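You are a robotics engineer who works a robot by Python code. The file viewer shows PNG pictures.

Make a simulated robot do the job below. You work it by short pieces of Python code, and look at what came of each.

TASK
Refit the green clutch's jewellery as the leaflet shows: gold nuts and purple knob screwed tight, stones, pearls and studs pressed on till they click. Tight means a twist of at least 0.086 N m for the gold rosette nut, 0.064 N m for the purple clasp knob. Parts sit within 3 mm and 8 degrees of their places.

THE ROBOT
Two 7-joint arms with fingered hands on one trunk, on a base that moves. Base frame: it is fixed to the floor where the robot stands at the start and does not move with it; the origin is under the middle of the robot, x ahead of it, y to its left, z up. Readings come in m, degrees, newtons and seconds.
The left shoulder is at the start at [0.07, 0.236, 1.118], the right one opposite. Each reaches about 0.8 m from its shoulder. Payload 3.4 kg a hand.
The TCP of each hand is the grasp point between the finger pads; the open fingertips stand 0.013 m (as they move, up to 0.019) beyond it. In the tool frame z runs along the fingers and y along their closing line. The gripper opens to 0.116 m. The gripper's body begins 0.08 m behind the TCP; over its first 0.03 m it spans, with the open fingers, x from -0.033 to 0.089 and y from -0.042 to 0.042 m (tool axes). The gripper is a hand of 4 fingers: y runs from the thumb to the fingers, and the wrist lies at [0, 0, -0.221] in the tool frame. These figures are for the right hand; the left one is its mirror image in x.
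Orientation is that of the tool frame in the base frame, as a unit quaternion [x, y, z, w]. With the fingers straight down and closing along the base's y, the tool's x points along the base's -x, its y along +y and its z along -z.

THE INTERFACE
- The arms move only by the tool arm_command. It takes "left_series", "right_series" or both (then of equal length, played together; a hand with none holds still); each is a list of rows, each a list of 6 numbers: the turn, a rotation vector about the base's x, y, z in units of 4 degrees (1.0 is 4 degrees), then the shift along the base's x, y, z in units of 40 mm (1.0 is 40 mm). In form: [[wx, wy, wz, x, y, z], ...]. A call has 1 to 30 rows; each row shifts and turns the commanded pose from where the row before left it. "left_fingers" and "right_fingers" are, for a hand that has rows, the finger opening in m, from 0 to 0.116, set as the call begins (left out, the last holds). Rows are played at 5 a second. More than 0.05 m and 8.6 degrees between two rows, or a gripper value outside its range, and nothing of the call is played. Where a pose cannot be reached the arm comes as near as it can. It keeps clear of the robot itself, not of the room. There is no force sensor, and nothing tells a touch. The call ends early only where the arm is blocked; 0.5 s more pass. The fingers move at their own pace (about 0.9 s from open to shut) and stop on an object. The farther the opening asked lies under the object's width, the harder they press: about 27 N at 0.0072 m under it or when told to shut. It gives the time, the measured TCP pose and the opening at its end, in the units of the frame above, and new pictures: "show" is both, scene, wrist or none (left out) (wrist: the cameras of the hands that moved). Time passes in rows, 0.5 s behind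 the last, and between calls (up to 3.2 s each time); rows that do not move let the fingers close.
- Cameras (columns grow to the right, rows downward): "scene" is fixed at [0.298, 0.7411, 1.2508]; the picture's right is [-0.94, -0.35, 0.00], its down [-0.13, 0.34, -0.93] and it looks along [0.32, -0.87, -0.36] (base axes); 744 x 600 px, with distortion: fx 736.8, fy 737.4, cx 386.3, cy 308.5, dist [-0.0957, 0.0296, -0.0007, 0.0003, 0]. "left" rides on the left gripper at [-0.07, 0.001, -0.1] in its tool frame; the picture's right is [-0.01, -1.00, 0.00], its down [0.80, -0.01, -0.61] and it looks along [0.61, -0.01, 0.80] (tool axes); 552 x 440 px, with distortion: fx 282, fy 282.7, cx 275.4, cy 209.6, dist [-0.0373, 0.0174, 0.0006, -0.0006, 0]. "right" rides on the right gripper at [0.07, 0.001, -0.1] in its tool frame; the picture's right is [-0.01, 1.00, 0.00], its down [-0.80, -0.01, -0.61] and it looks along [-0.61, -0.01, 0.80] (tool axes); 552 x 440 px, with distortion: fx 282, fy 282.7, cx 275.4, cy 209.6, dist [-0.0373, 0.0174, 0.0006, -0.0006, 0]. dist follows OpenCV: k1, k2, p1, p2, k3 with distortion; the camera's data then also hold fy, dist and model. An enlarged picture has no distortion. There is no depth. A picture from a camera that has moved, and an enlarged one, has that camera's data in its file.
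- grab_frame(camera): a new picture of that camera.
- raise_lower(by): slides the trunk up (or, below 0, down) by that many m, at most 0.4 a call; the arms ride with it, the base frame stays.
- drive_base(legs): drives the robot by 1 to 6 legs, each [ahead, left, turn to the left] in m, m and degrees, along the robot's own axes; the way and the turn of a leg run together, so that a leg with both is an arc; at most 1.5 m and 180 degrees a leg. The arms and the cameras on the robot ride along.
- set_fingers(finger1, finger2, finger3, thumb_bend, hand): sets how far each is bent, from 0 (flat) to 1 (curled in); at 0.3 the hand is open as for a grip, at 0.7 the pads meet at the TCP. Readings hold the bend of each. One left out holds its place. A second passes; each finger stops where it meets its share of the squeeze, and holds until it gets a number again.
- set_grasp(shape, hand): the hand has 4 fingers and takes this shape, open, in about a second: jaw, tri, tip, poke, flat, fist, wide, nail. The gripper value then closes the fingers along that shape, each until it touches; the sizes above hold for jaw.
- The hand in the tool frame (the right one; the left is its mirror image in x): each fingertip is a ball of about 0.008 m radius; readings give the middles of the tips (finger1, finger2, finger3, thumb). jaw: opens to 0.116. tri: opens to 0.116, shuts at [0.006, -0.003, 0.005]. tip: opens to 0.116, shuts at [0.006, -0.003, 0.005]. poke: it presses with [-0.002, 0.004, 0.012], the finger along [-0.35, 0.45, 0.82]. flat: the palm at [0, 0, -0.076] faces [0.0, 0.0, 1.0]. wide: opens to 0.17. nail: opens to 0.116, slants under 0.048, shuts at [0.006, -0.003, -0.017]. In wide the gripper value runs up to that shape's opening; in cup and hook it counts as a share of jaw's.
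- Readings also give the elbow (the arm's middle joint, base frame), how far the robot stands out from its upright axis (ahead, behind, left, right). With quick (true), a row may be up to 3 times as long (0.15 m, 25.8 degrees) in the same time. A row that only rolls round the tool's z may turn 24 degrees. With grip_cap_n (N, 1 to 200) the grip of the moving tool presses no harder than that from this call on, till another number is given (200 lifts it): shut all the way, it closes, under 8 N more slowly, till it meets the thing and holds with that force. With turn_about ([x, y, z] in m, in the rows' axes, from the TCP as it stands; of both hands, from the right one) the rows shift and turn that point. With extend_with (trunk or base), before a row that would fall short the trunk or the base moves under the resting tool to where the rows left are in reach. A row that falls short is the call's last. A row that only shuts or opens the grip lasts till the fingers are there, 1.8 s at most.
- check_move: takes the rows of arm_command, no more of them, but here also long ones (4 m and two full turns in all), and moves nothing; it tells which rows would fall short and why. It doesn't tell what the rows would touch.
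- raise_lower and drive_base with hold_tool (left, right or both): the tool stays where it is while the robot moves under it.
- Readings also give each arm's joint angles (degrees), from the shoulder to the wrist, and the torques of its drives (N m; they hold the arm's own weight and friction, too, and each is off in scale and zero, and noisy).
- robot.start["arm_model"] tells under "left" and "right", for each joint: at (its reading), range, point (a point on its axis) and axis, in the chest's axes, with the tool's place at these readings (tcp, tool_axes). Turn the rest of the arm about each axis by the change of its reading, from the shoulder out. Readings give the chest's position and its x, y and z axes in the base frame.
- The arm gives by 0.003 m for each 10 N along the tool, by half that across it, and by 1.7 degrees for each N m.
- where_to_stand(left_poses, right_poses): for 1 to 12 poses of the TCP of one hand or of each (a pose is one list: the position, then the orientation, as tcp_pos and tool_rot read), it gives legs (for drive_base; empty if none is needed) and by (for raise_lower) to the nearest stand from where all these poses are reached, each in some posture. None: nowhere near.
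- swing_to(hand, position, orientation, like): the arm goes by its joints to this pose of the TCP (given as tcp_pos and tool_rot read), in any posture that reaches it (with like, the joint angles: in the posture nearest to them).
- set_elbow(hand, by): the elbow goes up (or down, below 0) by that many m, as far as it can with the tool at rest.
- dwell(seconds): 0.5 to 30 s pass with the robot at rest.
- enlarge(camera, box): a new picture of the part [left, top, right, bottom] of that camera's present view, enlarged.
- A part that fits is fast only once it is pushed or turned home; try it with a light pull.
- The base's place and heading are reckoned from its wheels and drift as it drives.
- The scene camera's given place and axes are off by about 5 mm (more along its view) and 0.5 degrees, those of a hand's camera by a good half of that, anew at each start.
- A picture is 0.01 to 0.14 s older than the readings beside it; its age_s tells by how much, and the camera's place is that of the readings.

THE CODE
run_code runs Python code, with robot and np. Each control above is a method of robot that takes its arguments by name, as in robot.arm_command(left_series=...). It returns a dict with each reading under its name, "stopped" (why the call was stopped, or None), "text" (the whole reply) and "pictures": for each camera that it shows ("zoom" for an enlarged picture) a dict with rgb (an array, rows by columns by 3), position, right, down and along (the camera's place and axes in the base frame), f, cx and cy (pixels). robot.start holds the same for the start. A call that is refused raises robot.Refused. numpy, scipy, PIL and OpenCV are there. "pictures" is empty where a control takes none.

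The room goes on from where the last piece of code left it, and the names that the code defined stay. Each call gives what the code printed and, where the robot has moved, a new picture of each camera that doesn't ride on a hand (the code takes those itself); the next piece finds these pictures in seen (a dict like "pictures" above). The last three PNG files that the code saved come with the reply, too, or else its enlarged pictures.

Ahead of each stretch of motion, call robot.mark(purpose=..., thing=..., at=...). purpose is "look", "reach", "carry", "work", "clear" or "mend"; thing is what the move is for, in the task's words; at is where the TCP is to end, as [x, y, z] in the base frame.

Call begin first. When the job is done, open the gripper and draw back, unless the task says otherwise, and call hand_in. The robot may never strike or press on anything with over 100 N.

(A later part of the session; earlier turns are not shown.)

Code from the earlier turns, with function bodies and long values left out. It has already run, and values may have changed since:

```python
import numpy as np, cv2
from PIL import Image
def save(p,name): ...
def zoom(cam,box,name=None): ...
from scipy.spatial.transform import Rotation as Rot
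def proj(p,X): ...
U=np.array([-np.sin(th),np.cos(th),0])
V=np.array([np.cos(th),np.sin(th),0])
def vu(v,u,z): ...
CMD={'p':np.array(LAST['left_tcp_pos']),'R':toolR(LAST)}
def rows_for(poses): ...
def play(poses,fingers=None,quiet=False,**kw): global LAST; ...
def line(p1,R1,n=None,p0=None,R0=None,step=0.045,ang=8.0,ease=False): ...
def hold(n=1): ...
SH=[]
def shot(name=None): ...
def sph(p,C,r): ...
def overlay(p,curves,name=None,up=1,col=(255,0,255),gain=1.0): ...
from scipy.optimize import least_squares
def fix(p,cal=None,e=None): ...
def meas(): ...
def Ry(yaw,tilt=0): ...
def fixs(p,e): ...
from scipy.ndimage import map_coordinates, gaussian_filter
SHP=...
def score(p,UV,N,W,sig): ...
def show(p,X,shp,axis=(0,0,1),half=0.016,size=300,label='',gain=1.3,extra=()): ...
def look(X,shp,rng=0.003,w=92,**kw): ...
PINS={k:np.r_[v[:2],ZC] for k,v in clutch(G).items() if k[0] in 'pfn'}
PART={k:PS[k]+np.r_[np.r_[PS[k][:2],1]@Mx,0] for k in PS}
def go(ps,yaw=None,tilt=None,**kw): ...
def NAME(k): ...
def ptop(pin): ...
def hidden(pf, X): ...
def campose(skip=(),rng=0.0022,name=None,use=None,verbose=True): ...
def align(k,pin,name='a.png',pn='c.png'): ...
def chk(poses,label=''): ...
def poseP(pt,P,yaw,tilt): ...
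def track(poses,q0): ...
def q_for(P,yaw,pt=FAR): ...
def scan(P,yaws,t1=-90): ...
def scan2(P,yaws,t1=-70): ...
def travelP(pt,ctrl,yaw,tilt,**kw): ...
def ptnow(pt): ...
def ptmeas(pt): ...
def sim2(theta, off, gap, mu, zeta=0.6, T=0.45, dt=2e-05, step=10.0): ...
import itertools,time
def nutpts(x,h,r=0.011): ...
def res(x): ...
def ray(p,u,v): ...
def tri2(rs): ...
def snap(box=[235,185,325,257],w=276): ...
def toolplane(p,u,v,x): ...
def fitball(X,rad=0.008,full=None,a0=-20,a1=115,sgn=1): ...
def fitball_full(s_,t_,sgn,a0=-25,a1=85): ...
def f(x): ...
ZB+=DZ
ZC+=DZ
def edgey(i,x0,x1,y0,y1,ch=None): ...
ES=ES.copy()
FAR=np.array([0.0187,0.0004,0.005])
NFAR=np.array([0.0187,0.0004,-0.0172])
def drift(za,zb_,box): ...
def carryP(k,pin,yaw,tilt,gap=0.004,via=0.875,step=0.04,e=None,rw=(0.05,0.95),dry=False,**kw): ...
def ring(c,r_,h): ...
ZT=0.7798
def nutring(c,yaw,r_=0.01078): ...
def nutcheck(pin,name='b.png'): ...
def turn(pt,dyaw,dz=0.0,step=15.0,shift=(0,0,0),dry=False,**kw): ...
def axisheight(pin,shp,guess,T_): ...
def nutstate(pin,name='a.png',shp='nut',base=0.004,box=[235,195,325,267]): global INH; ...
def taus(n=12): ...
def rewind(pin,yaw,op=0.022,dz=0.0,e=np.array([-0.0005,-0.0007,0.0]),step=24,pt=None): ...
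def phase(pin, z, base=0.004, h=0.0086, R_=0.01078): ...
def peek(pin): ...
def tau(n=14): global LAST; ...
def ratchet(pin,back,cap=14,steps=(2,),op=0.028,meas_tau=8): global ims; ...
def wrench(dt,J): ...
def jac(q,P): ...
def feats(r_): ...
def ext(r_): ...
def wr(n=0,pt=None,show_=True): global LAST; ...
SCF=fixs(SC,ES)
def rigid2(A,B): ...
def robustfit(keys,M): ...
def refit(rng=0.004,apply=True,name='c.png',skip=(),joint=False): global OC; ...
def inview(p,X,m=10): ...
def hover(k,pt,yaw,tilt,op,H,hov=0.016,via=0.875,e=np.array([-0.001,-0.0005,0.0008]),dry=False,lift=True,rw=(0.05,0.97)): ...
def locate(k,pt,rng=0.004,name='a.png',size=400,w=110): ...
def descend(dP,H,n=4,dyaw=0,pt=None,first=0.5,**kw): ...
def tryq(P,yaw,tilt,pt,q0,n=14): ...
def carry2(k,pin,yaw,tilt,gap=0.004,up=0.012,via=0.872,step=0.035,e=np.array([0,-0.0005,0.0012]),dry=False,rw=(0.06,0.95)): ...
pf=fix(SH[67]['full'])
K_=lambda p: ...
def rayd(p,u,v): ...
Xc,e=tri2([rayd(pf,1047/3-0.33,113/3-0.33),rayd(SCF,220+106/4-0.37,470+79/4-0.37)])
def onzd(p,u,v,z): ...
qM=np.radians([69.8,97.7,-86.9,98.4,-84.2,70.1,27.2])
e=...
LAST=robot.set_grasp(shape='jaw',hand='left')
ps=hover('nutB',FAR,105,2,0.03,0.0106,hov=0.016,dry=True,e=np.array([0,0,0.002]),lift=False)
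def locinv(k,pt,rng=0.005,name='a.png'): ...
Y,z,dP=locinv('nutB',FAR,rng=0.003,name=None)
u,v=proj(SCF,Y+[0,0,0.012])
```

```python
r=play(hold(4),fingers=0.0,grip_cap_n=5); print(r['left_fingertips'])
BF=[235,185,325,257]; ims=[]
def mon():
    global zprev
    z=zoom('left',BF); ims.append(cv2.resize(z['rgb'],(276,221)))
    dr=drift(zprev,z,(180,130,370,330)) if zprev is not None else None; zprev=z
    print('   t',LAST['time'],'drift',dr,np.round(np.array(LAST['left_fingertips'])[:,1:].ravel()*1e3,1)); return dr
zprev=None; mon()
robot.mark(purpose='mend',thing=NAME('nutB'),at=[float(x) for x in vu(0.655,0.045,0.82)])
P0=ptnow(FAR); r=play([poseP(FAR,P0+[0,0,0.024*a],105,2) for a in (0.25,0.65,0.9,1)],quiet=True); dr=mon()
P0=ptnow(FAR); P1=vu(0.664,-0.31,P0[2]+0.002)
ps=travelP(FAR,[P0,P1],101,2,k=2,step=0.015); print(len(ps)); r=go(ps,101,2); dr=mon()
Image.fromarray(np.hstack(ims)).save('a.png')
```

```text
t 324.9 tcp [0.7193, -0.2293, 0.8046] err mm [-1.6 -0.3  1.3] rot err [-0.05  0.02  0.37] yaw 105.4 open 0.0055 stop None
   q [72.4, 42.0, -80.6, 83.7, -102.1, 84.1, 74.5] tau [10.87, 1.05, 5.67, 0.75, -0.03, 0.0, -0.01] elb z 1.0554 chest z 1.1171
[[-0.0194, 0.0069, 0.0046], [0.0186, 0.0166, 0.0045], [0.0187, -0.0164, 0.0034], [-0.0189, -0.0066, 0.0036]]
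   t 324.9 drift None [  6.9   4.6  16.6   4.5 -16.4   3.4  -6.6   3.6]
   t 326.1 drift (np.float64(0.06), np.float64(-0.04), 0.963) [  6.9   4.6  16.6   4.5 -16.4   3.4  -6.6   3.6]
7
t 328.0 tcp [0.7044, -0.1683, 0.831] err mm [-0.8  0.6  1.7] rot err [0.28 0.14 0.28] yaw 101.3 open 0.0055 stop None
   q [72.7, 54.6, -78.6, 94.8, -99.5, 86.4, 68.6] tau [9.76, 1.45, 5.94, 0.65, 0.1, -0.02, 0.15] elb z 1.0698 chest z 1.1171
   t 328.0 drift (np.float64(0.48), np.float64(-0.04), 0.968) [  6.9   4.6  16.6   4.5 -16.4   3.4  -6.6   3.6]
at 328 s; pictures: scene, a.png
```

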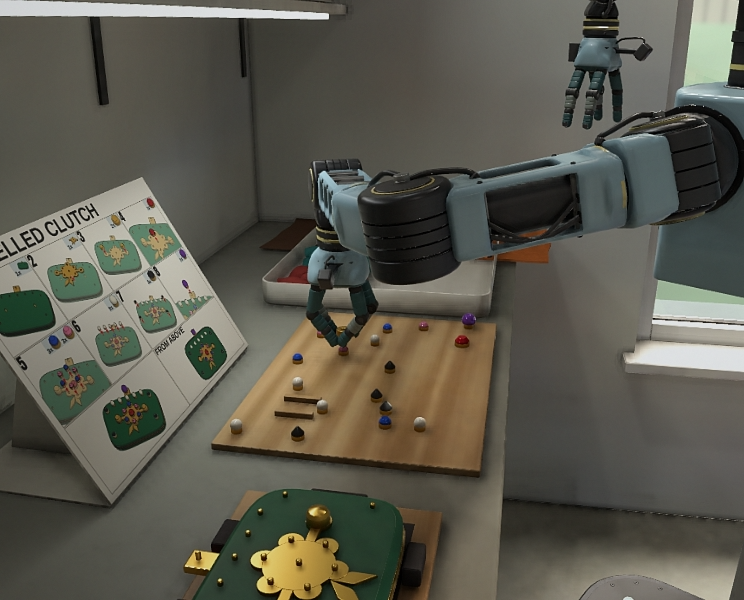

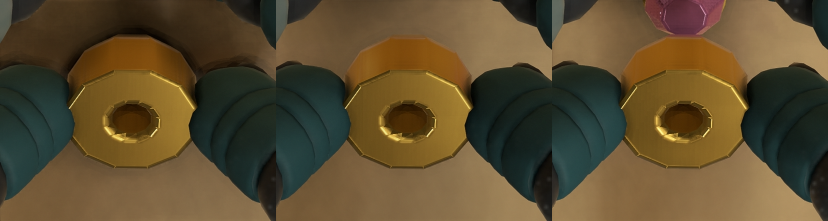

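```python
P0=ptnow(FAR); P1=vu(0.64,-0.07,P0[2]+0.002)
ps=travelP(FAR,[P0,P1],92,2,k=3,step=0.032); print(len(ps)); r=go(ps,92,2); dr=mon()
Image.fromarray(np.hstack(ims[-2:])).save('a.png'); shot('b.png')
P0=ptnow(FAR)
for yaw,t_ in ((100,-76),(95,-76),(92,-77),(88,-78)):
    E_=vu(0.655,0.048,ZT+0.0125+0.0105+0.006); ps=travelP(FAR,[P0,vu(0.645,0.0,0.84),E_+[0,0,0.02],E_],yaw,t_,k=2,rot_window=(0,0.95))
    print(yaw,t_,len(ps),robot.check_move(left_series=rows_for(ps))['text'][:260])
```

```text
11
t 331.5 tcp [0.6406, 0.0633, 0.8328] err mm [-1.4 -0.   1.5] rot err [-0.11  0.36  0.26] yaw 92.3 open 0.0055 stop None
   q [64.3, 96.0, -77.0, 108.1, -89.6, 76.4, 32.6] tau [3.77, 3.69, 6.03, -0.31, -0.01, 0.04, 0.04] elb z 1.1238 chest z 1.1184
   t 331.5 drift (np.float64(1.2), np.float64(-0.55), 0.87) [  6.9   4.6  16.3   3.6 -16.4   3.4  -6.6   3.6]
100 -76 13 every row is in reach
left fingertips at the last pose, as now bent (base frame): [[0.629, 0.17, 0.848], [0.621, 0.159, 0.811], [0.653, 0.165, 0.811], [0.64, 0.172, 0.848]]
95 -76 13 every row is in reach
left fingertips at the last pose, as now bent (base frame): [[0.629, 0.171, 0.848], [0.62, 0.161, 0.811], [0.653, 0.164, 0.811], [0.641, 0.172, 0.848]]
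92 -77 13 every row is in reach
left fingertips at the last pose, as now bent (base frame): [[0.63, 0.17, 0.848], [0.62, 0.162, 0.81], [0.653, 0.163, 0.811], [0.642, 0.171, 0.848]]
88 -78 13 every row is in reach
left fingertips at the last pose, as now bent (base frame): [[0.63, 0.17, 0.848], [0.62, 0.163, 0.811], [0.653, 0.162, 0.811], [0.642, 0.17, 0.848]]
at 331 s; pictures: scene, a.png, b.png
```

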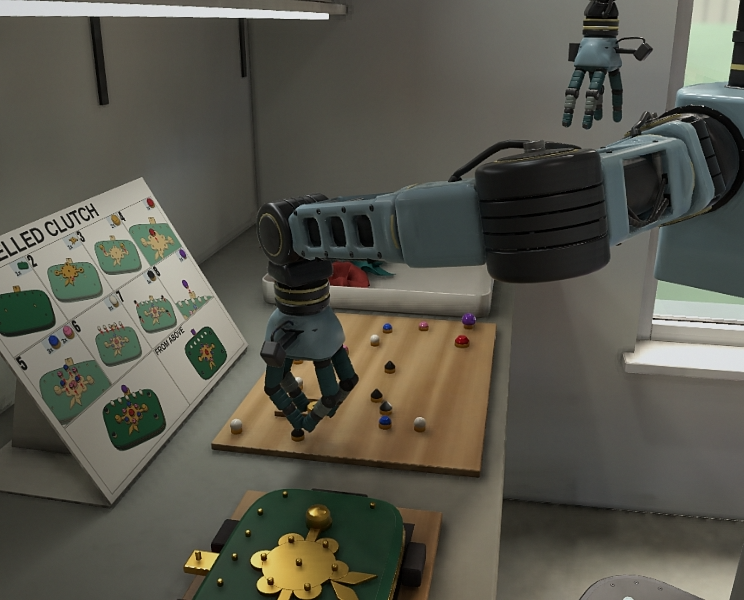

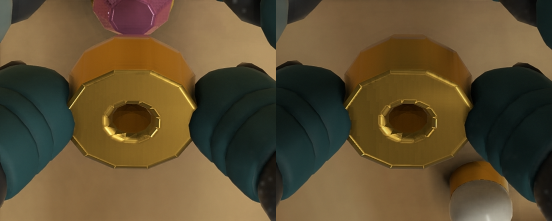

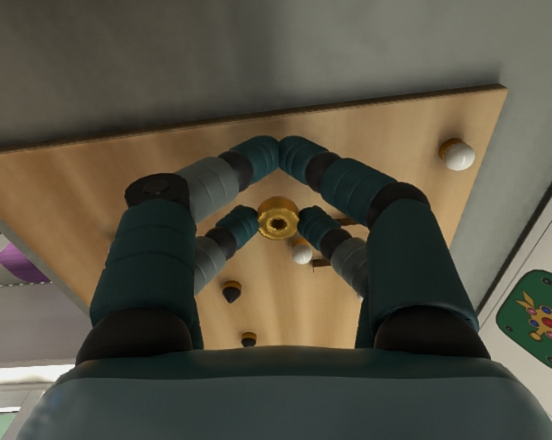

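```python
def backproj(uv,tcp,yaw,tilt=0,y=0.0):
    o,d=rayd(SCF,*uv); R_=Ry(yaw,tilt); o=R_.T@(o-np.array(tcp)); d=R_.T@d; return np.round((o+d*(y-o[1])/d[1])*1e3)
for y_ in (-0.01,0.01):
    print([backproj(uv,[0.5569,0.2548,0.8381],44.9,0,y_).tolist() for uv in ((351,388),(351,420),(338,423))])
    print([backproj(uv,[0.5322,0.2501,0.8396],155,0,y_).tolist() for uv in ((271,397),(271,427))])
E_=vu(0.655,0.048,ZT+0.023)
for v_ in (0.63,0.655):
  p_,R_=poseP(FAR,vu(v_,0.048,ZT+0.023),100,-76)
  for k in ('stud4','pearl3','pearl2','blue3','pearl4'): print(v_,k,np.round(R_.T@(PART[k]+[0,0,0.0165]-p_)*1e3))
```

```text
[[56.0, -10.0, -120.0], [55.0, -10.0, -88.0], [43.0, -10.0, -87.0]]
[[60.0, -10.0, -109.0], [63.0, -10.0, -77.0]]
[[48.0, 10.0, -131.0], [48.0, 10.0, -100.0], [36.0, 10.0, -100.0]]
[[89.0, 10.0, -90.0], [92.0, 10.0, -57.0]]
0.63 stud4 [  41.  -31. -100.]
0.63 pearl3 [  58.  -18. -166.]
0.63 pearl2 [  71.  -68. -220.]
0.63 blue3 [  53.   68. -147.]
0.63 pearl4 [  41. -109. -100.]
0.655 stud4 [  41.   -6. -101.]
0.655 pearl3 [  58.    7. -166.]
0.655 pearl2 [  71.  -43. -220.]
0.655 blue3 [  53.   93. -147.]
0.655 pearl4 [  41.  -84. -100.]
at 331 s; pictures: none, as the robot has not moved
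```

```python
zs=fixs(zoom('scene',[530,0,700,137]),ES); pR=np.array(LAST['right_tcp_pos']); RR=Rot.from_quat(LAST['right_tool_rot']).as_matrix()
cur=[]
for x_ in (-0.06,-0.05,-0.04,-0.033,0,0.033): cur.append(pR+np.array([[x_,0,-0.06],[x_,0,-0.22]])@RR.T)
for z_ in (-0.08,-0.1,-0.12,-0.14,-0.16): cur.append(pR+np.array([[-0.07,0,z_],[0.04,0,z_]])@RR.T)
cur+=[sph(zs,pR+RR@np.array(t_),0.0076) for t_ in LAST['right_fingertips']]
Image.fromarray(overlay(zs,cur,gain=1.6)).save('a.png')
```

```text
at 331 s; pictures: a.png
```

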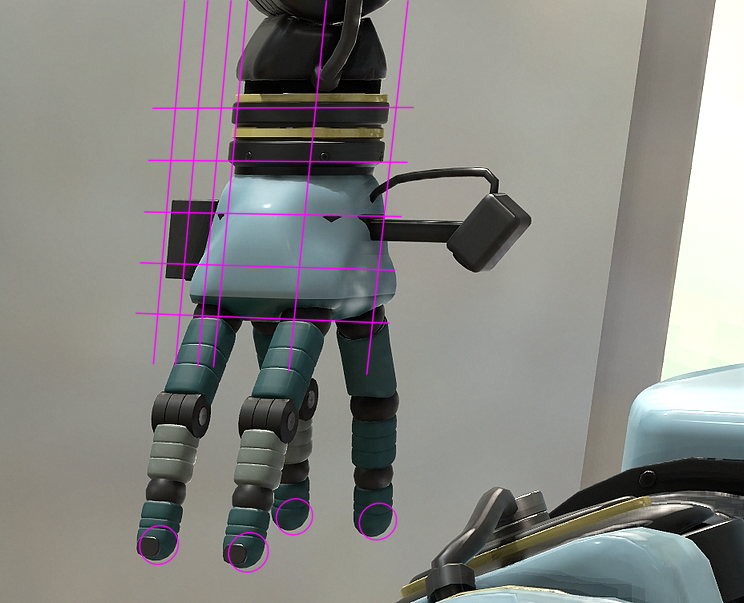

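```python
P0=ptnow(FAR); E_=vu(0.638,0.0475,ZT+0.0125+0.0105+0.006)
ps=travelP(FAR,[P0,vu(0.638,0.0,0.84),E_+[0,0,0.02],E_],95,-75,k=2,rot_window=(0,0.95))
robot.mark(purpose='mend',thing=NAME('nutB'),at=[float(x) for x in ps[-1][0]])
r=go(ps,95,-75); dr=mon(); wr(1,FAR)
shot('a.png'); zb=fix(zoom('left',[245,192,315,248],'b.png')); zb1=fix(zoom('left',[170,140,390,315],'c.png'))
```

```text
t 334.3 tcp [0.6196, 0.159, 0.8309] err mm [-0.3 -0.8  2.7] rot err [ 0.11 -0.28  0.3 ] yaw 96.4 open 0.0055 stop None
   q [93.1, 60.5, -138.5, 97.8, -125.3, 114.7, 69.5] tau [6.95, -0.53, 3.98, -0.32, -0.22, 1.04, 0.0] elb z 1.1081 chest z 1.1189
   t 334.3 drift (np.float64(-4.68), np.float64(0.91), 0.529) [  6.9   4.6  16.3   3.6 -16.4   3.4  -6.6   3.6]
   force on world N [-0.5 -0.4  0.8] twist -0.204 +- 0.028
at 335 s; pictures: scene, a.png, b.png, c.png
```

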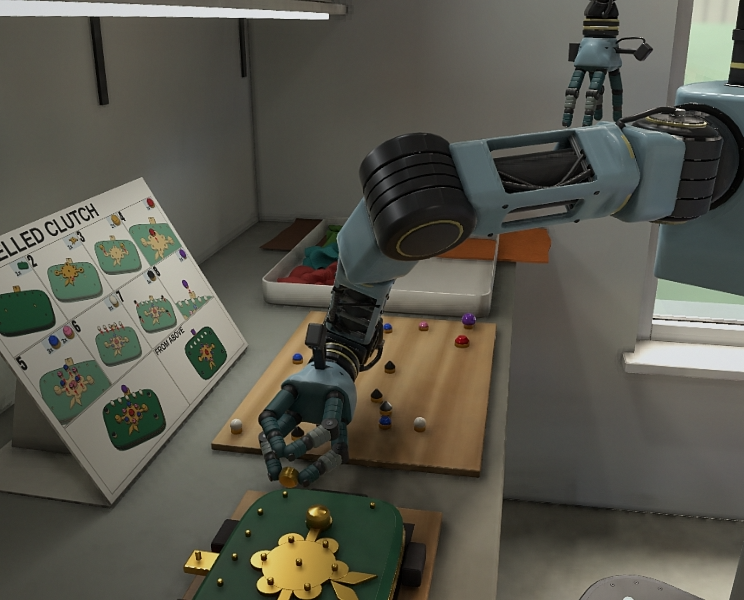

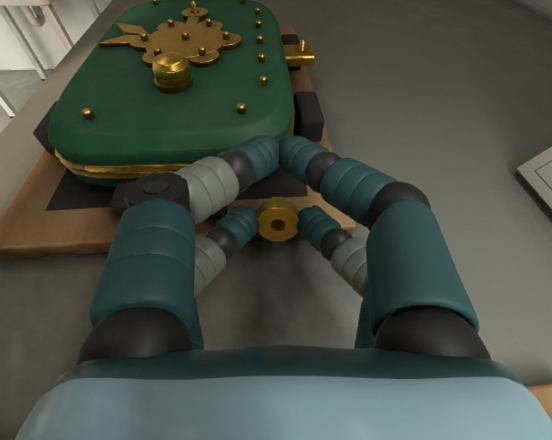

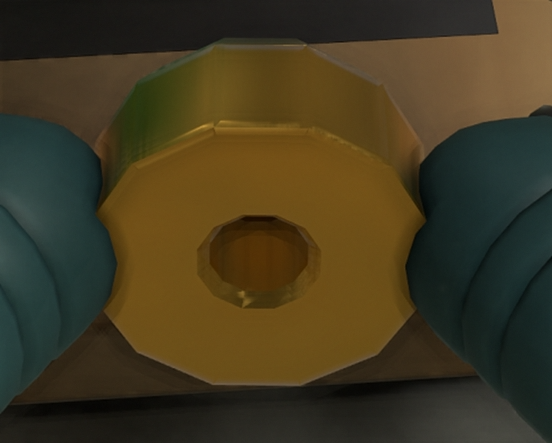

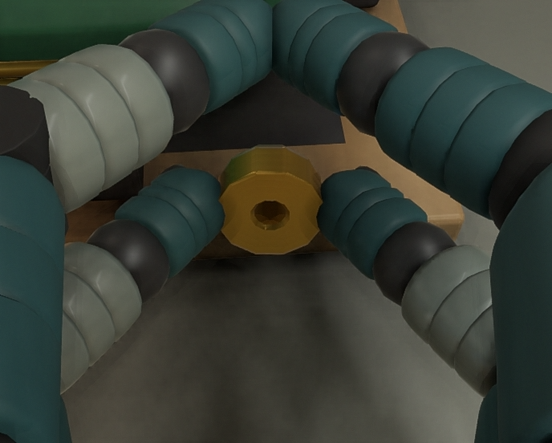

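```python
uv0=np.array([(313,128),(391,166),(425,228),(415,306),(377,360),(300,385),(215,385),(137,353),(103,300),(98,217),(136,161),(216,127)],float)
uv1={0:(305,43),1:(382,85),11:(224,40),10:(141,78)}
def nutpts(x,h,r=0.01078):
    R=Rot.from_rotvec(x[3:6]).as_matrix(); a=np.radians(np.arange(12)*-30.0)
    return x[:3]+np.stack([r*np.cos(a),r*np.sin(a),np.full(12,-h)],1)@R.T
def res(x):
    A=np.array([proj(zb,q) for q in nutpts(x,0.0002)])-uv0; A[[2,3,8,9]]*=0.2; B=nutpts(x,0.0086); B=np.array([proj(zb,B[k])-uv1[k] for k in uv1])
    return np.r_[A.ravel(),B.ravel()*0.7]
tp,Rt=meas(); best=None
for k in range(12):
    Rg=Rt@Rot.from_rotvec([0,np.radians(180),0]).as_matrix()@Rot.from_rotvec([0,0,np.radians(30*k+15)]).as_matrix()
    s_=least_squares(res,np.r_[ptmeas(FAR),Rot.from_matrix(Rg).as_rotvec()])
    if best is None or s_.cost<best.cost: best=s_
s=best; print(np.abs(s.fun).max())
Rn=Rot.from_rotvec(s.x[3:]).as_matrix(); ax=-Rn[:,2]; com=s.x[:3]+ax*0.0063
print('top dir',ax,'theta',np.degrees(np.arccos(-ax[2])),'face tool',Rt.T@(s.x[:3]-tp)*1e3)
ZP=ZT+0.0122
print('COM u',com[:2]@U[:2],'COM above plate',(com[2]-ZP)*1e3,'lowest',(nutpts(s.x,0.0086)[:,2].min()-ZP)*1e3)
zl=fix(zoom('left',[0,215,120,275])); zr_=fix(zoom('left',[290,190,370,254])); 
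def lines(p): return overlay(p,[np.array([vu(0.46,0.054,z_),vu(0.6843,0.054,z_)]) for z_ in (ZT,ZP)],gain=1.8)
Image.fromarray(np.hstack([lines(zl),lines(zr_)])).save('a.png'); Image.fromarray(lines(zb)).save('b.png')
```

```text
3.6994237030361887
top dir [-0.0835  0.9608 -0.2645] theta 74.66416416822223 face tool [16.8102  0.1771 -0.789 ]
COM u 0.046943372670653245 COM above plate 21.241834927111846 lowest 10.587965458359495
at 335 s; pictures: a.png, b.png
```

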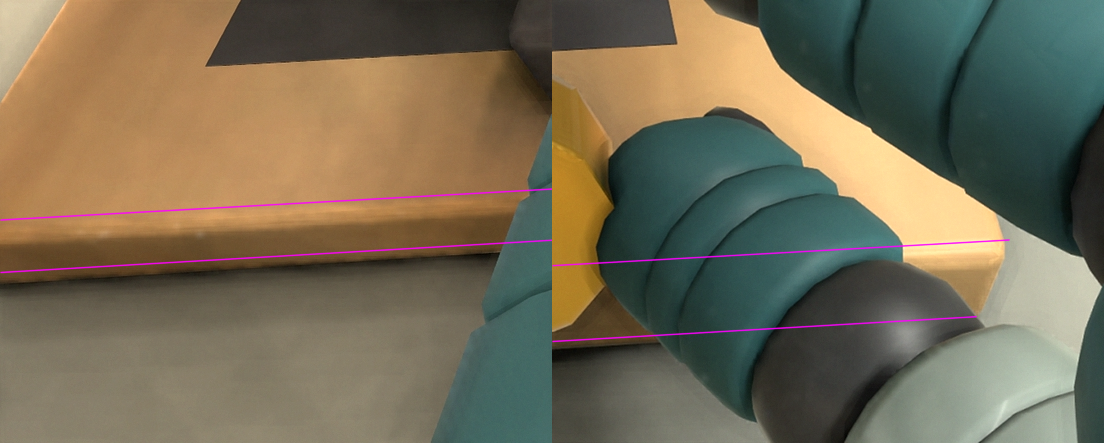

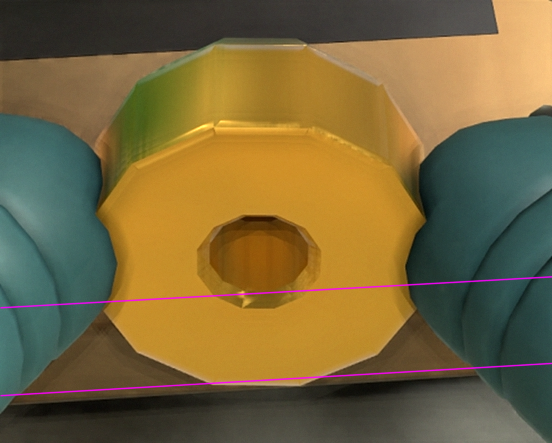

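```python
A_=np.array(list(itertools.product([74.7],[-0.5,0,0.5,1,1.5,2,2.5,3,3.5,4],[0,0.8],[0.3,0.5,0.9])),float)
th,xx,zz=sim2(A_[:,0],A_[:,1],A_[:,2],A_[:,3],T=0.6,dt=5e-5,step=12.2)
for o in sorted(set(A_[:,1])): m=A_[:,1]==o; print(o,np.round(th[m]).astype(int),np.round(xx[m]).astype(int))
o_=np.array(zb['position']); com=o_+(com-o_)*11/10.78; comT=Rt.T@(com-tp)
d=(0.053-0.0018-com[:2]@U[:2])*np.r_[U[:2],0]+[0,0,-0.0068]; print(d*1e3)
r=go(line(CMD['p']+d,CMD['R'],n=3,ease=True)); wr(1,FAR)
shot(); tp2,Rt2=meas(); com2=tp2+Rt2@comT; print('COM u',com2[:2]@U[:2],'above plate',(com2[2]-ZP)*1e3)
zb2=fix(zoom('left',[245,192,315,248])); zr_=fix(zoom('left',[290,190,370,254])); zl=fix(zoom('left',[0,215,120,275]))
Image.fromarray(np.hstack([lines(zl),lines(zr_)])).save('a.png'); Image.fromarray(lines(zb2)).save('b.png')
```

```text
-0.5 [68 68 68 68 68 68] [-2 -2 -2 -2 -2 -2]
0.0 [180 180 180 180 180 180] [22 20 16 22 20 16]
0.5 [180 180 180 180 180 180] [22 20 17 22 20 17]
1.0 [180 180 180 180 180 180] [22 21 17 22 21 17]
1.5 [180 180 180 180 180 180] [22 21 18 22 21 18]
2.0 [180 180 180 180 180 180] [23 22 18 23 22 18]
2.5 [180 180 180 180 180 180] [24 22 19 24 22 19]
3.0 [180 180 180 180 180 180] [26 23 20 26 23 20]
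3.5 [180 180 180 180 180 180] [27 23 20 27 23 21]
4.0 [90 90 90 90 90 90] [16 12  9 17 12  9]
[-0.4543  2.5251 -6.8   ]
t 335.8 tcp [0.6202, 0.1624, 0.8239] err mm [0.8 0.1 2.5] rot err [ 0.11 -0.15  0.4 ] yaw 96.0 open 0.0055 stop None
   q [92.1, 60.4, -138.6, 97.1, -125.5, 113.6, 69.8] tau [7.27, -0.41, 3.77, -0.98, -0.2, 1.04, 0.11] elb z 1.1033 chest z 1.1188
   force on world N [ 0.3 -0.1  0.8] twist 0.028 +- 0.028
COM u 0.053476877142318 above plate 10.74167860539188
at 336 s; pictures: scene, a.png, b.png
```

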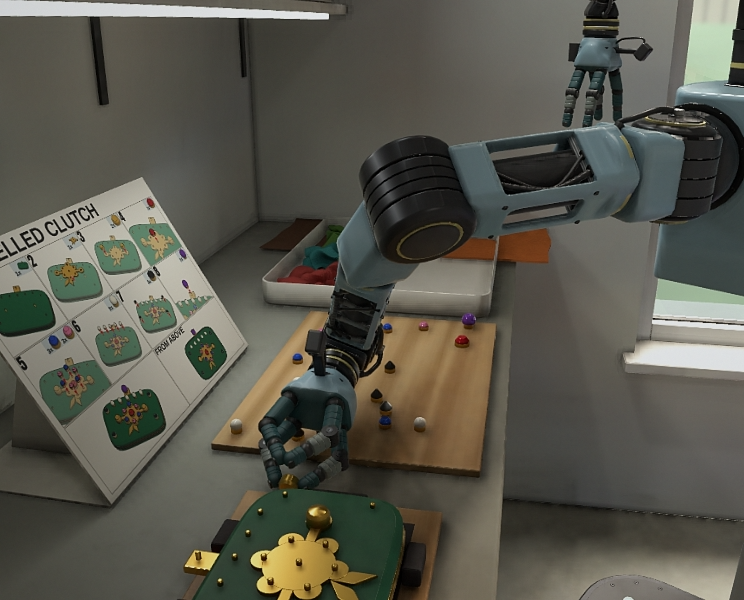

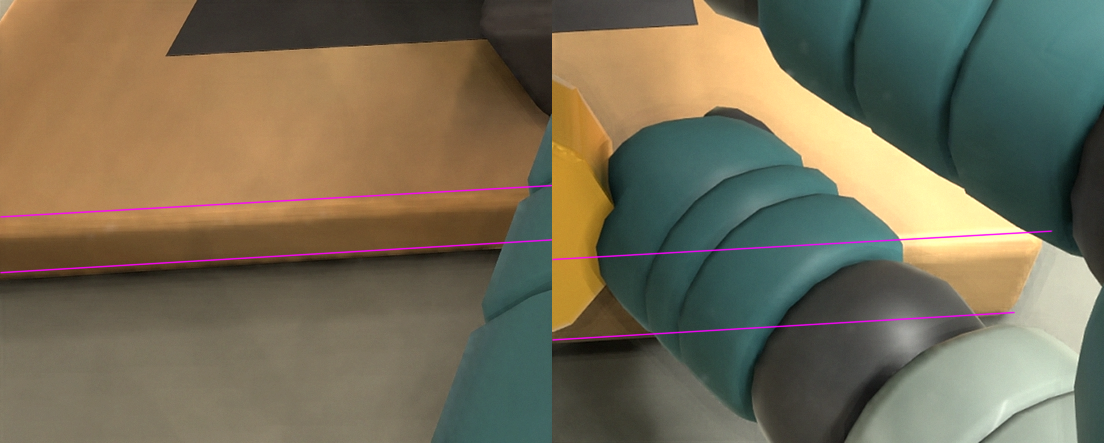

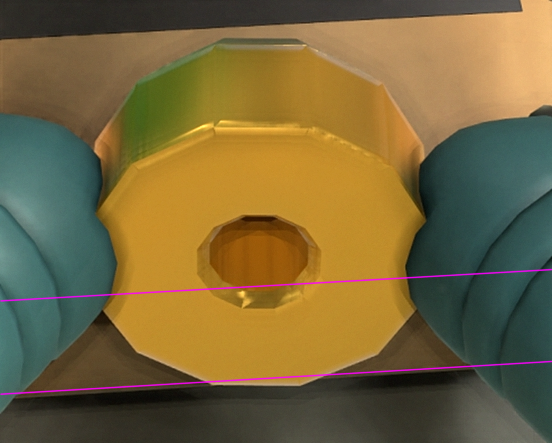

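```python
d=-0.0014*np.r_[U[:2],0]+[0,0,-0.0006]
r=go([(CMD['p']+d,CMD['R'])]*2); wr(1,FAR)
shot(); tp2,Rt2=meas(); com2=tp2+Rt2@comT; print('COM u',com2[:2]@U[:2],'above plate',(com2[2]-ZP)*1e3)
zb3=fix(zoom('left',[245,192,315,248])); Image.fromarray(np.hstack([lines(zb2),lines(zb3)])).save('b.png')
for z_ in (zb2,zb3):
    im=gaussian_filter(z_['rgb'].astype(float).sum(2),1); 
    g=np.diff(im[:,75:95].mean(1)); j=360+np.argmin(g[360:420]); g2=np.diff(im[:,55:65].mean(1)); j2=5+np.argmax(g2[5:90]); print('plate foot row',j,'mat edge row',j2)
```

```text
t 337.1 tcp [0.6187, 0.162, 0.8213] err mm [-1.   1.1  0.5] rot err [ 0.11 -0.15  0.4 ] yaw 96.0 open 0.0055 stop None
   q [91.9, 60.2, -138.4, 96.9, -125.3, 113.6, 69.9] tau [7.65, 0.14, 3.89, -0.72, -0.16, 1.17, 0.05] elb z 1.104 chest z 1.1188
   force on world N [-0.  -0.2  0.9] twist 0.002 +- 0.028
COM u 0.05214605084560674 above plate 10.602140659760618
plate foot row 393 mat edge row 36
plate foot row 373 mat edge row 17
at 338 s; pictures: scene, b.png
```

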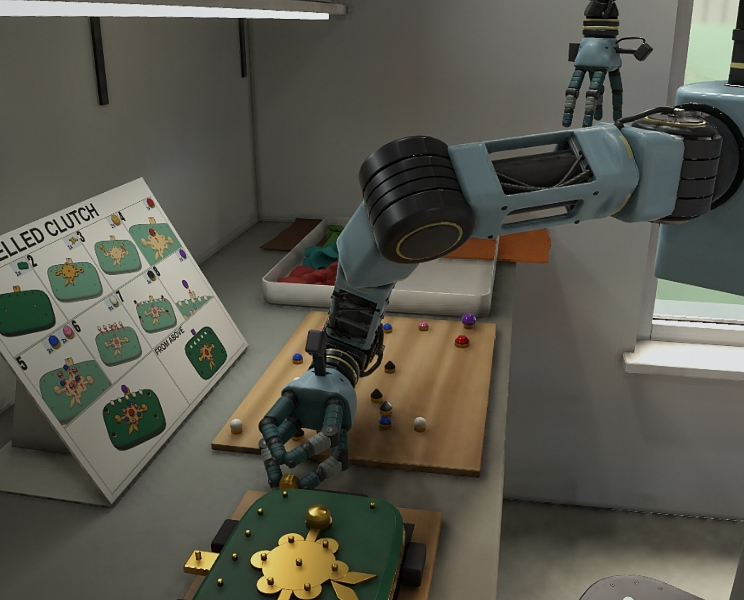

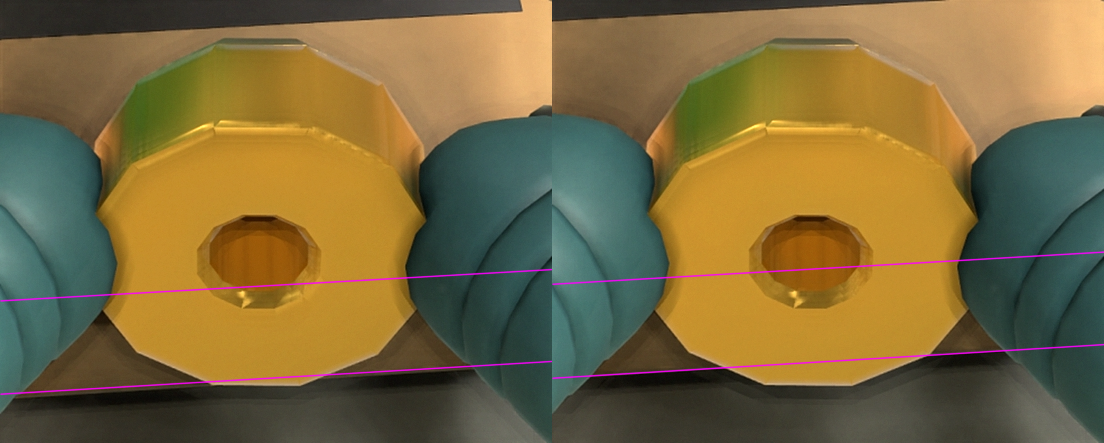

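```python
r=play(hold(2),fingers=0.04)
shot('a.png'); zb1=fix(zoom('left',[200,190,360,318],'b.png'))
```

```text
t 338.8 tcp [0.6187, 0.1618, 0.8216] err mm [-1.   0.9  0.8] rot err [ 0.11 -0.15  0.4 ] yaw 96.0 open 0.0392 stop None
   q [91.9, 60.2, -138.4, 97.0, -125.3, 113.6, 69.9] tau [7.45, -0.51, 3.62, -1.17, -0.16, 1.05, 0.06] elb z 1.1037 chest z 1.1188
at 339 s; pictures: scene, a.png, b.png
```

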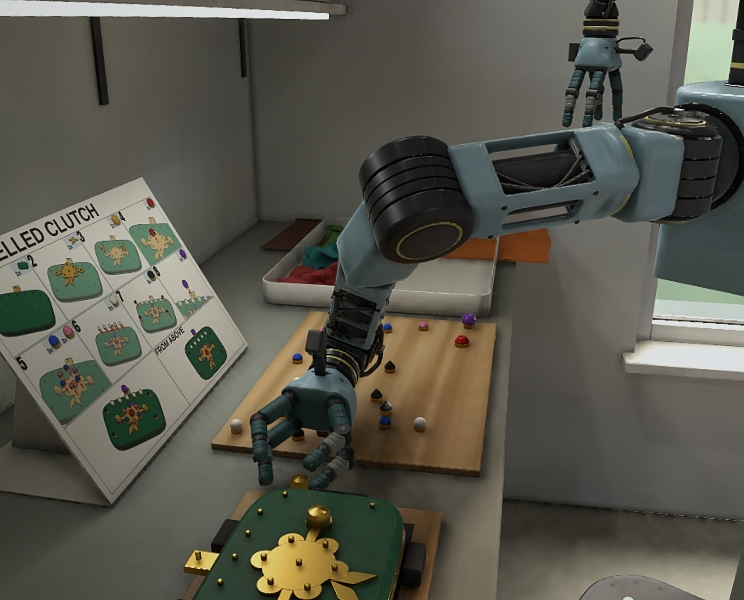

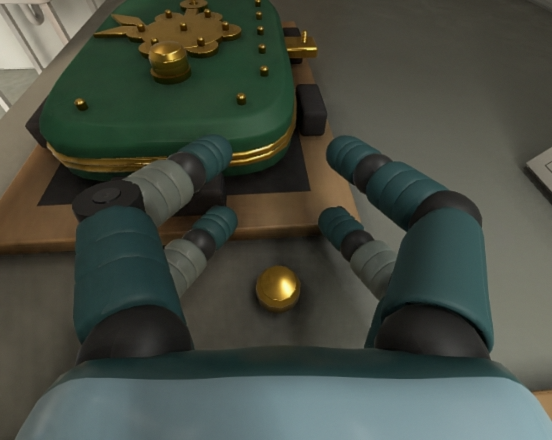

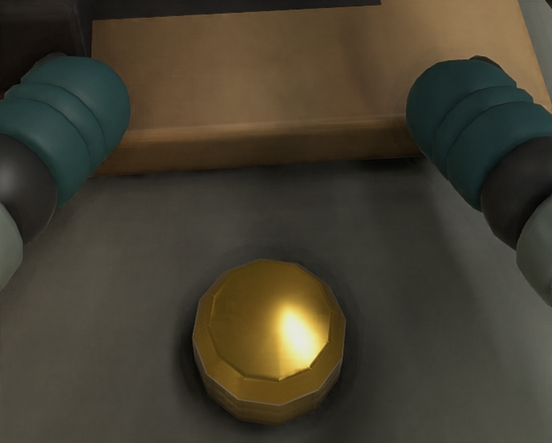

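```python
pf=fix(SH[-1]['full']); X0=onzd(pf,278,286,ZT+0.0127); X0[2]=ZT; PART['nutB']=X0
Y,z,dP=locate('nutB',FAR,rng=0.003); PART['nutB']=Y; print(Y[:2]@V[:2],Y[:2]@U[:2])
def phase2(Y,z,R_=0.0108):
    best=[]
    for ph in np.arange(0,30,0.5):
        tot=0
        for hh,rr in ((0.0086,R_),(0.0127,R_*0.83)):
            a=np.radians(ph+30*np.arange(13)); Vx=Y+np.stack([rr*np.cos(a),rr*np.sin(a),np.full(13,hh)],1); UV=[];N=[]
            for i in range(12):
                q=proj(z,Vx[i]+(Vx[i+1]-Vx[i])*np.linspace(0.03,0.97,12)[:,None]); t_=q[-1]-q[0]; t_/=np.linalg.norm(t_); UV.append(q); N.append(np.tile([t_[1],-t_[0]],(12,1)))
            UV=np.vstack(UV); N=np.vstack(N); c_=UV.mean(0); tot+=max(score(z,c_+(UV-c_)*s_+[0,dy],N,np.ones(len(UV)),1.0) for dy in np.arange(-3,3.1,1.5) for s_ in (0.98,1,1.02))
        best.append(tot)
    return 0.5*int(np.argmax(best))
ph=phase2(Y,z); print('corners',ph,'flats face',(ph+15)%30)
```

```text
nutB moved mm [-0.2  1.9  0. ] score 0.47 pinch-part [-3.1 27.7 23.6] reading dz -1.1 size dz 2.6
0.6350613591286799 0.02155349327451685
corners 13.0 flats face 28.0
at 339 s; pictures: a.png
```

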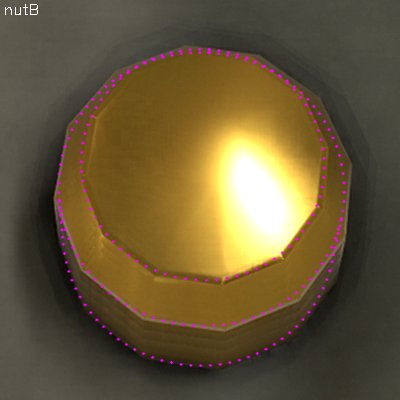

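```python
P0=ptnow(FAR); P1=P0-dP+[0,0,0.0098]
robot.mark(purpose='reach',thing=NAME('nutB'),at=[float(x) for x in poseP(FAR,Y+[0,0,0.008],88,-58)[0]])
ps=travelP(FAR,[P0,np.r_[P1[:2],P0[2]-0.002],P1],88,-58,k=1,nmin=5); r=go(ps,88,-58,fingers=0.03)
Y,z,dP=locate('nutB',FAR,rng=0.003,name=None); wr(1,FAR); zoom('left',[225,180,335,268],'a.png')
```

```text
t 340.3 tcp [0.6235, 0.1388, 0.8083] err mm [0.5 0.  1.6] rot err [0.09 0.03 0.44] yaw 88.4 open 0.0309 stop None
   q [92.6, 72.2, -129.2, 108.8, -131.7, 106.3, 62.1] tau [5.84, -0.12, 4.7, -0.24, -0.23, 0.78, 0.01] elb z 1.1058 chest z 1.1173
nutB moved mm [-0.5 -1.8  0. ] score 0.49 pinch-part [0.5 0.6 8.2] reading dz 1.8 size dz 1.4
   force on world N [0.2 0.4 0.2] twist -0.021 +- 0.028
at 341 s; pictures: scene, a.png
```

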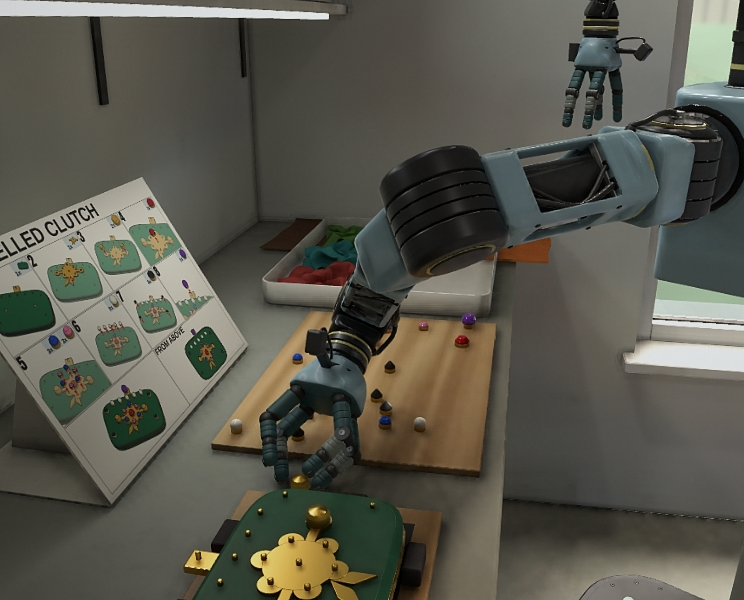

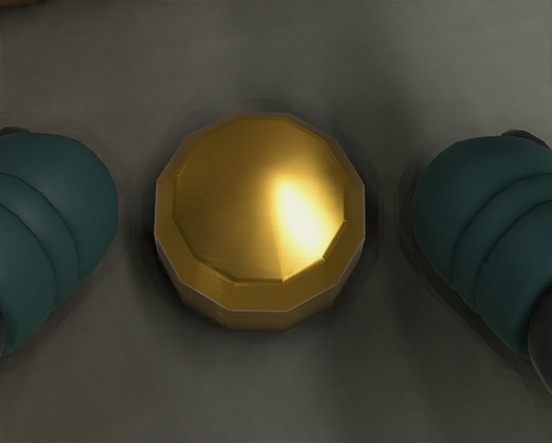

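```python
p1=CMD['p']+[-0.0004,-0.0007,-0.0022]
r=play([(p1,CMD['R'])]*2); wr(1,FAR)
Y,z,dP=locate('nutB',FAR,rng=0.003,name=None)
if np.hypot(*dP[:2])<0.0014:
    ims=[]; zprev=None; BF=[235,180,325,252]
    r=play(hold(3),fingers=0.0,grip_cap_n=5,quiet=True); mon(); Y,z,dP=locate('nutB',FAR,rng=0.003,name=None); tp,Rt=meas(); INH=FAR-Rt.T@np.r_[dP[:2],0.008]
    robot.mark(purpose='carry',thing=NAME('nutB'),at=[float(x) for x in CMD['p']+[0,0,0.012]])
    r=play(line(CMD['p']+[0,0,0.014],CMD['R'],n=3,ease=True)); mon(); HOLD='nutB'
    Image.fromarray(np.hstack(ims)).save('a.png')
```

```text
t 341.4 tcp [0.622, 0.1383, 0.8062] err mm [-0.6  0.2  1.7] rot err [0.09 0.03 0.44] yaw 88.4 open 0.0309 stop None
   q [92.3, 72.1, -129.2, 108.8, -131.7, 106.3, 62.5] tau [5.65, -1.05, 4.21, -0.01, -0.02, 0.56, 0.11] elb z 1.1058 chest z 1.1173
   force on world N [ 0.3 -0.8 -2. ] twist 0.01 +- 0.028
nutB moved mm [-1.5 -0.1  0. ] score 0.45 pinch-part [-0.4 -1.2  9.2] reading dz -1.2 size dz 3.9
   t 344.0 drift None [  6.2   3.2  18.    5.2 -15.    4.6  -6.3   4.1]
nutB moved mm [-2.9 -1.4  0. ] score 0.49 pinch-part [ 0.9 -1.   8.9] reading dz 0.2 size dz 1.7
t 345.0 tcp [0.6227, 0.1395, 0.8194] err mm [0.1 1.4 0.9] rot err [-0.05  0.03  0.44] yaw 88.4 open 0.0049 stop None
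   q [94.0, 73.8, -128.4, 110.5, -132.0, 108.0, 60.7] tau [6.92, -0.21, 4.62, -0.38, -0.27, 1.07, -0.02] elb z 1.1037 chest z 1.1188
   t 345.0 drift (np.float64(2.15), np.float64(0.99), 0.926) [  6.2   3.2  16.9   5.  -15.    4.6  -6.3   4.1]
at 345 s; pictures: scene, a.png
```

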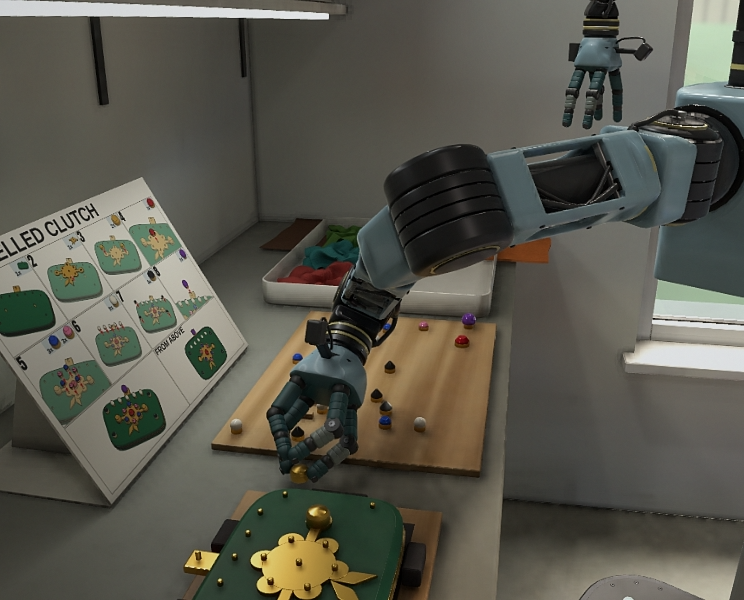

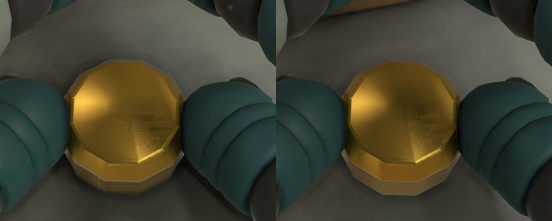

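```python
P0=ptnow(INH); end=ptop('sL')+[0,0,0.004]-np.array([0,0,0.001])
ctrl=[P0,P0+[0,0,0.08],vu(0.63,0.06,0.872),vu(0.61,0.17,0.87),np.r_[end[:2],0.885],end]
ok=None
for yaw in (92,100,108):
    ps=travelP(INH,ctrl,yaw,-58,k=2,step=0.018,rot_window=(0.3,0.95)); t_=robot.check_move(left_series=rows_for(ps))['text']; print(yaw,len(ps),t_[:200])
    if ok is None and t_.startswith('every'): ok=(yaw,ps)
for p_,R_ in ok[1]: 
    q_=p_+R_@INH; print(np.round([q_[:2]@V[:2],q_[:2]@U[:2],q_[2]-ZC],3),end=' ')
```

```text
92 20 every row is in reach
left fingertips at the last pose, as now bent (base frame): [[0.517, 0.382, 0.889], [0.507, 0.362, 0.856], [0.539, 0.364, 0.856], [0.529, 0.383, 0.889]]
100 20 every row is in reach
left fingertips at the last pose, as now bent (base frame): [[0.514, 0.381, 0.889], [0.507, 0.36, 0.856], [0.539, 0.366, 0.856], [0.526, 0.383, 0.889]]
108 20 every row is in reach
left fingertips at the last pose, as now bent (base frame): [[0.512, 0.38, 0.889], [0.508, 0.358, 0.856], [0.538, 0.368, 0.856], [0.523, 0.383, 0.889]]
[ 0.635  0.021 -0.034] [ 0.635  0.022 -0.023] [ 0.634  0.026 -0.006] [0.633 0.034 0.009] [0.631 0.046 0.02 ] [0.628 0.061 0.027] [0.625 0.077 0.032] [0.622 0.094 0.035] [0.618 0.11  0.037] [0.615 0.127 0.038] [0.611 0.144 0.039] [0.607 0.16  0.04 ] [0.603 0.177 0.04 ] [0.599 0.193 0.04 ] [0.595 0.21  0.039] [0.59  0.226 0.038] [0.586 0.242 0.035] [0.581 0.257 0.029] [0.579 0.264 0.021] [0.579 0.265 0.015]
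at 345 s; pictures: scene
```

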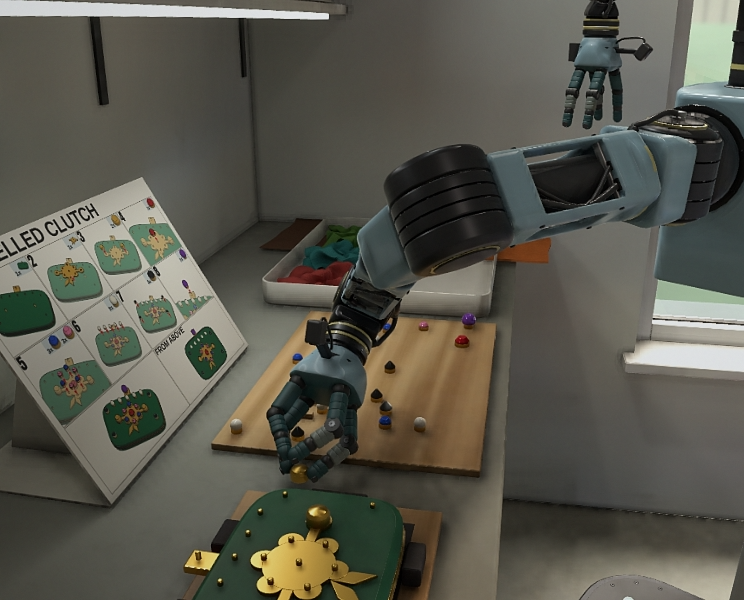

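```python
ps=travelP(INH,ctrl,100,-58,k=2,step=0.018,rot_window=(0.3,0.95))
robot.mark(purpose='carry',thing=NAME('nutB'),at=[float(x) for x in ps[-1][0]])
r=go(ps,100,-58); mon()
d,df=align('nutB','sL'); 
zs=fixs(zoom('scene',[215,590,339,600]),ES); X=ptop('sL')
Image.fromarray(overlay(zs,[X]+nutring(X+d,100)[:2],gain=1.4)).save('b.png')
```

```text
t 349.5 tcp [0.5237, 0.3685, 0.8758] err mm [ 0.4 -0.1  2.3] rot err [-0.09 -0.13  0.59] yaw 100.8 open 0.0049 stop None
   q [77.1, 114.1, -104.0, 107.9, -144.7, 93.1, 33.9] tau [0.38, 2.19, 5.36, -1.28, -0.4, 0.56, 0.15] elb z 1.1274 chest z 1.1166
   t 349.5 drift (np.float64(1.99), np.float64(2.89), 0.732) [  6.2   3.2  16.9   5.  -15.    4.6  -6.3   4.1]
cam corr mm [-0.77 -0.89 -0.13] mrad [-0.2  0.2  0. ] pins {'r60': 0.02, 'r120': 0.02}
in hand change (same height) [ 0.3  -0.37 -0.47] 0.54 free [ 0.43 -0.38 -0.32] 0.55
part bottom - pin top mm [-1.74 -0.43  4.16] free [-1.74 -0.37  3.96]
at 350 s; pictures: scene, c.png, a.png, b.png
```

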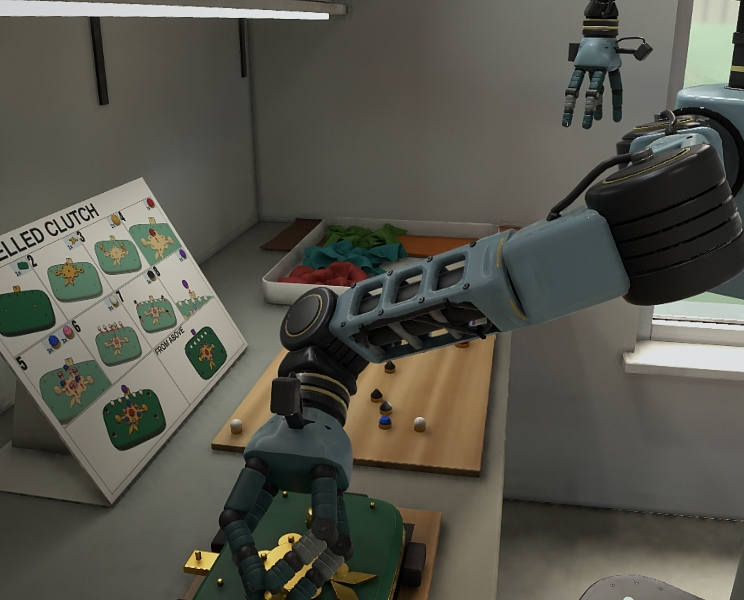

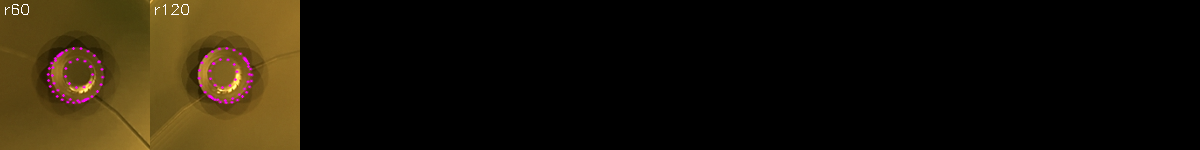

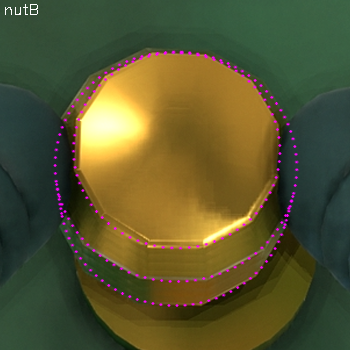

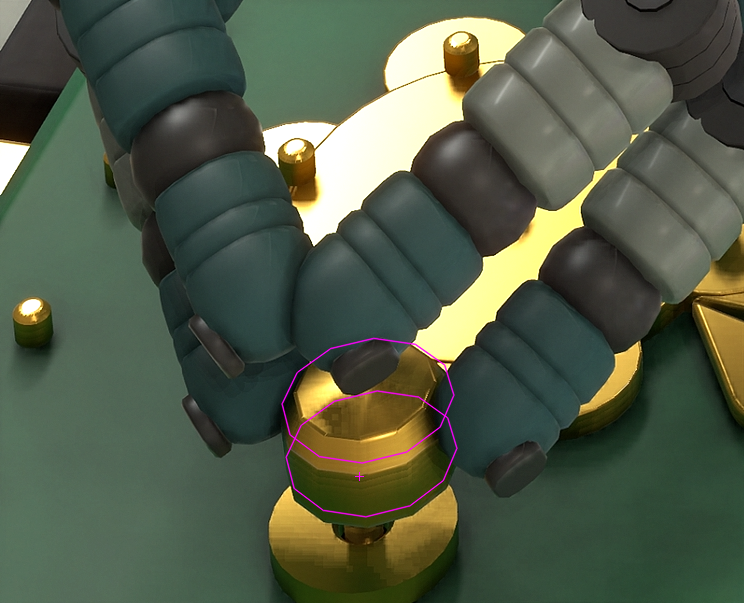

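```python
p0=CMD['p'].copy()
ps=[(p0+np.r_[-d[:2]*a,-0.0082*b],CMD['R']) for a,b in ((0.8,0.08),(1,0.25),(1,0.5),(1,0.78),(1,1))]
r=play(ps); mon(); wr(1,FAR)
d,df=align('nutB','sL',pn=None)
zs=fixs(zoom('scene',[215,590,339,600]),ES); Image.fromarray(overlay(zs,nutring(PINS['sL']+[0,0,0.0062],100)[:2],gain=1.4)).save('b.png')
```

```text
t 350.8 tcp [0.5236, 0.37, 0.8686] err mm [-1.4  0.9  3.3] rot err [ 0.06 -0.19  0.56] yaw 100.9 open 0.0047 stop None
   q [76.7, 113.1, -105.0, 106.8, -144.8, 92.2, 35.1] tau [-0.24, 2.18, 4.19, -0.16, 0.13, 0.25, 0.04] elb z 1.1286 chest z 1.1167
   t 350.8 drift (np.float64(2.11), np.float64(17.78), 0.933) [  6.2   3.2  15.6   3.4 -15.2   4.3  -6.3   4.1]
   force on world N [-0.6 -0.3 -3.1] twist -0.094 +- 0.028
cam corr mm [-1.09 -0.14 -0.08] mrad [-0.   0.2 -0. ] pins {'r60': 0.03, 'r120': 0.02}
in hand change (same height) [ 1.02 -0.64 -1.61] 0.43 free [ 2.31 -0.72 -0.2 ] 0.47
part bottom - pin top mm [ 0.26 -1.31 -3.41] free [ 0.25 -0.79 -5.26]
at 351 s; pictures: scene, a.png, b.png
```

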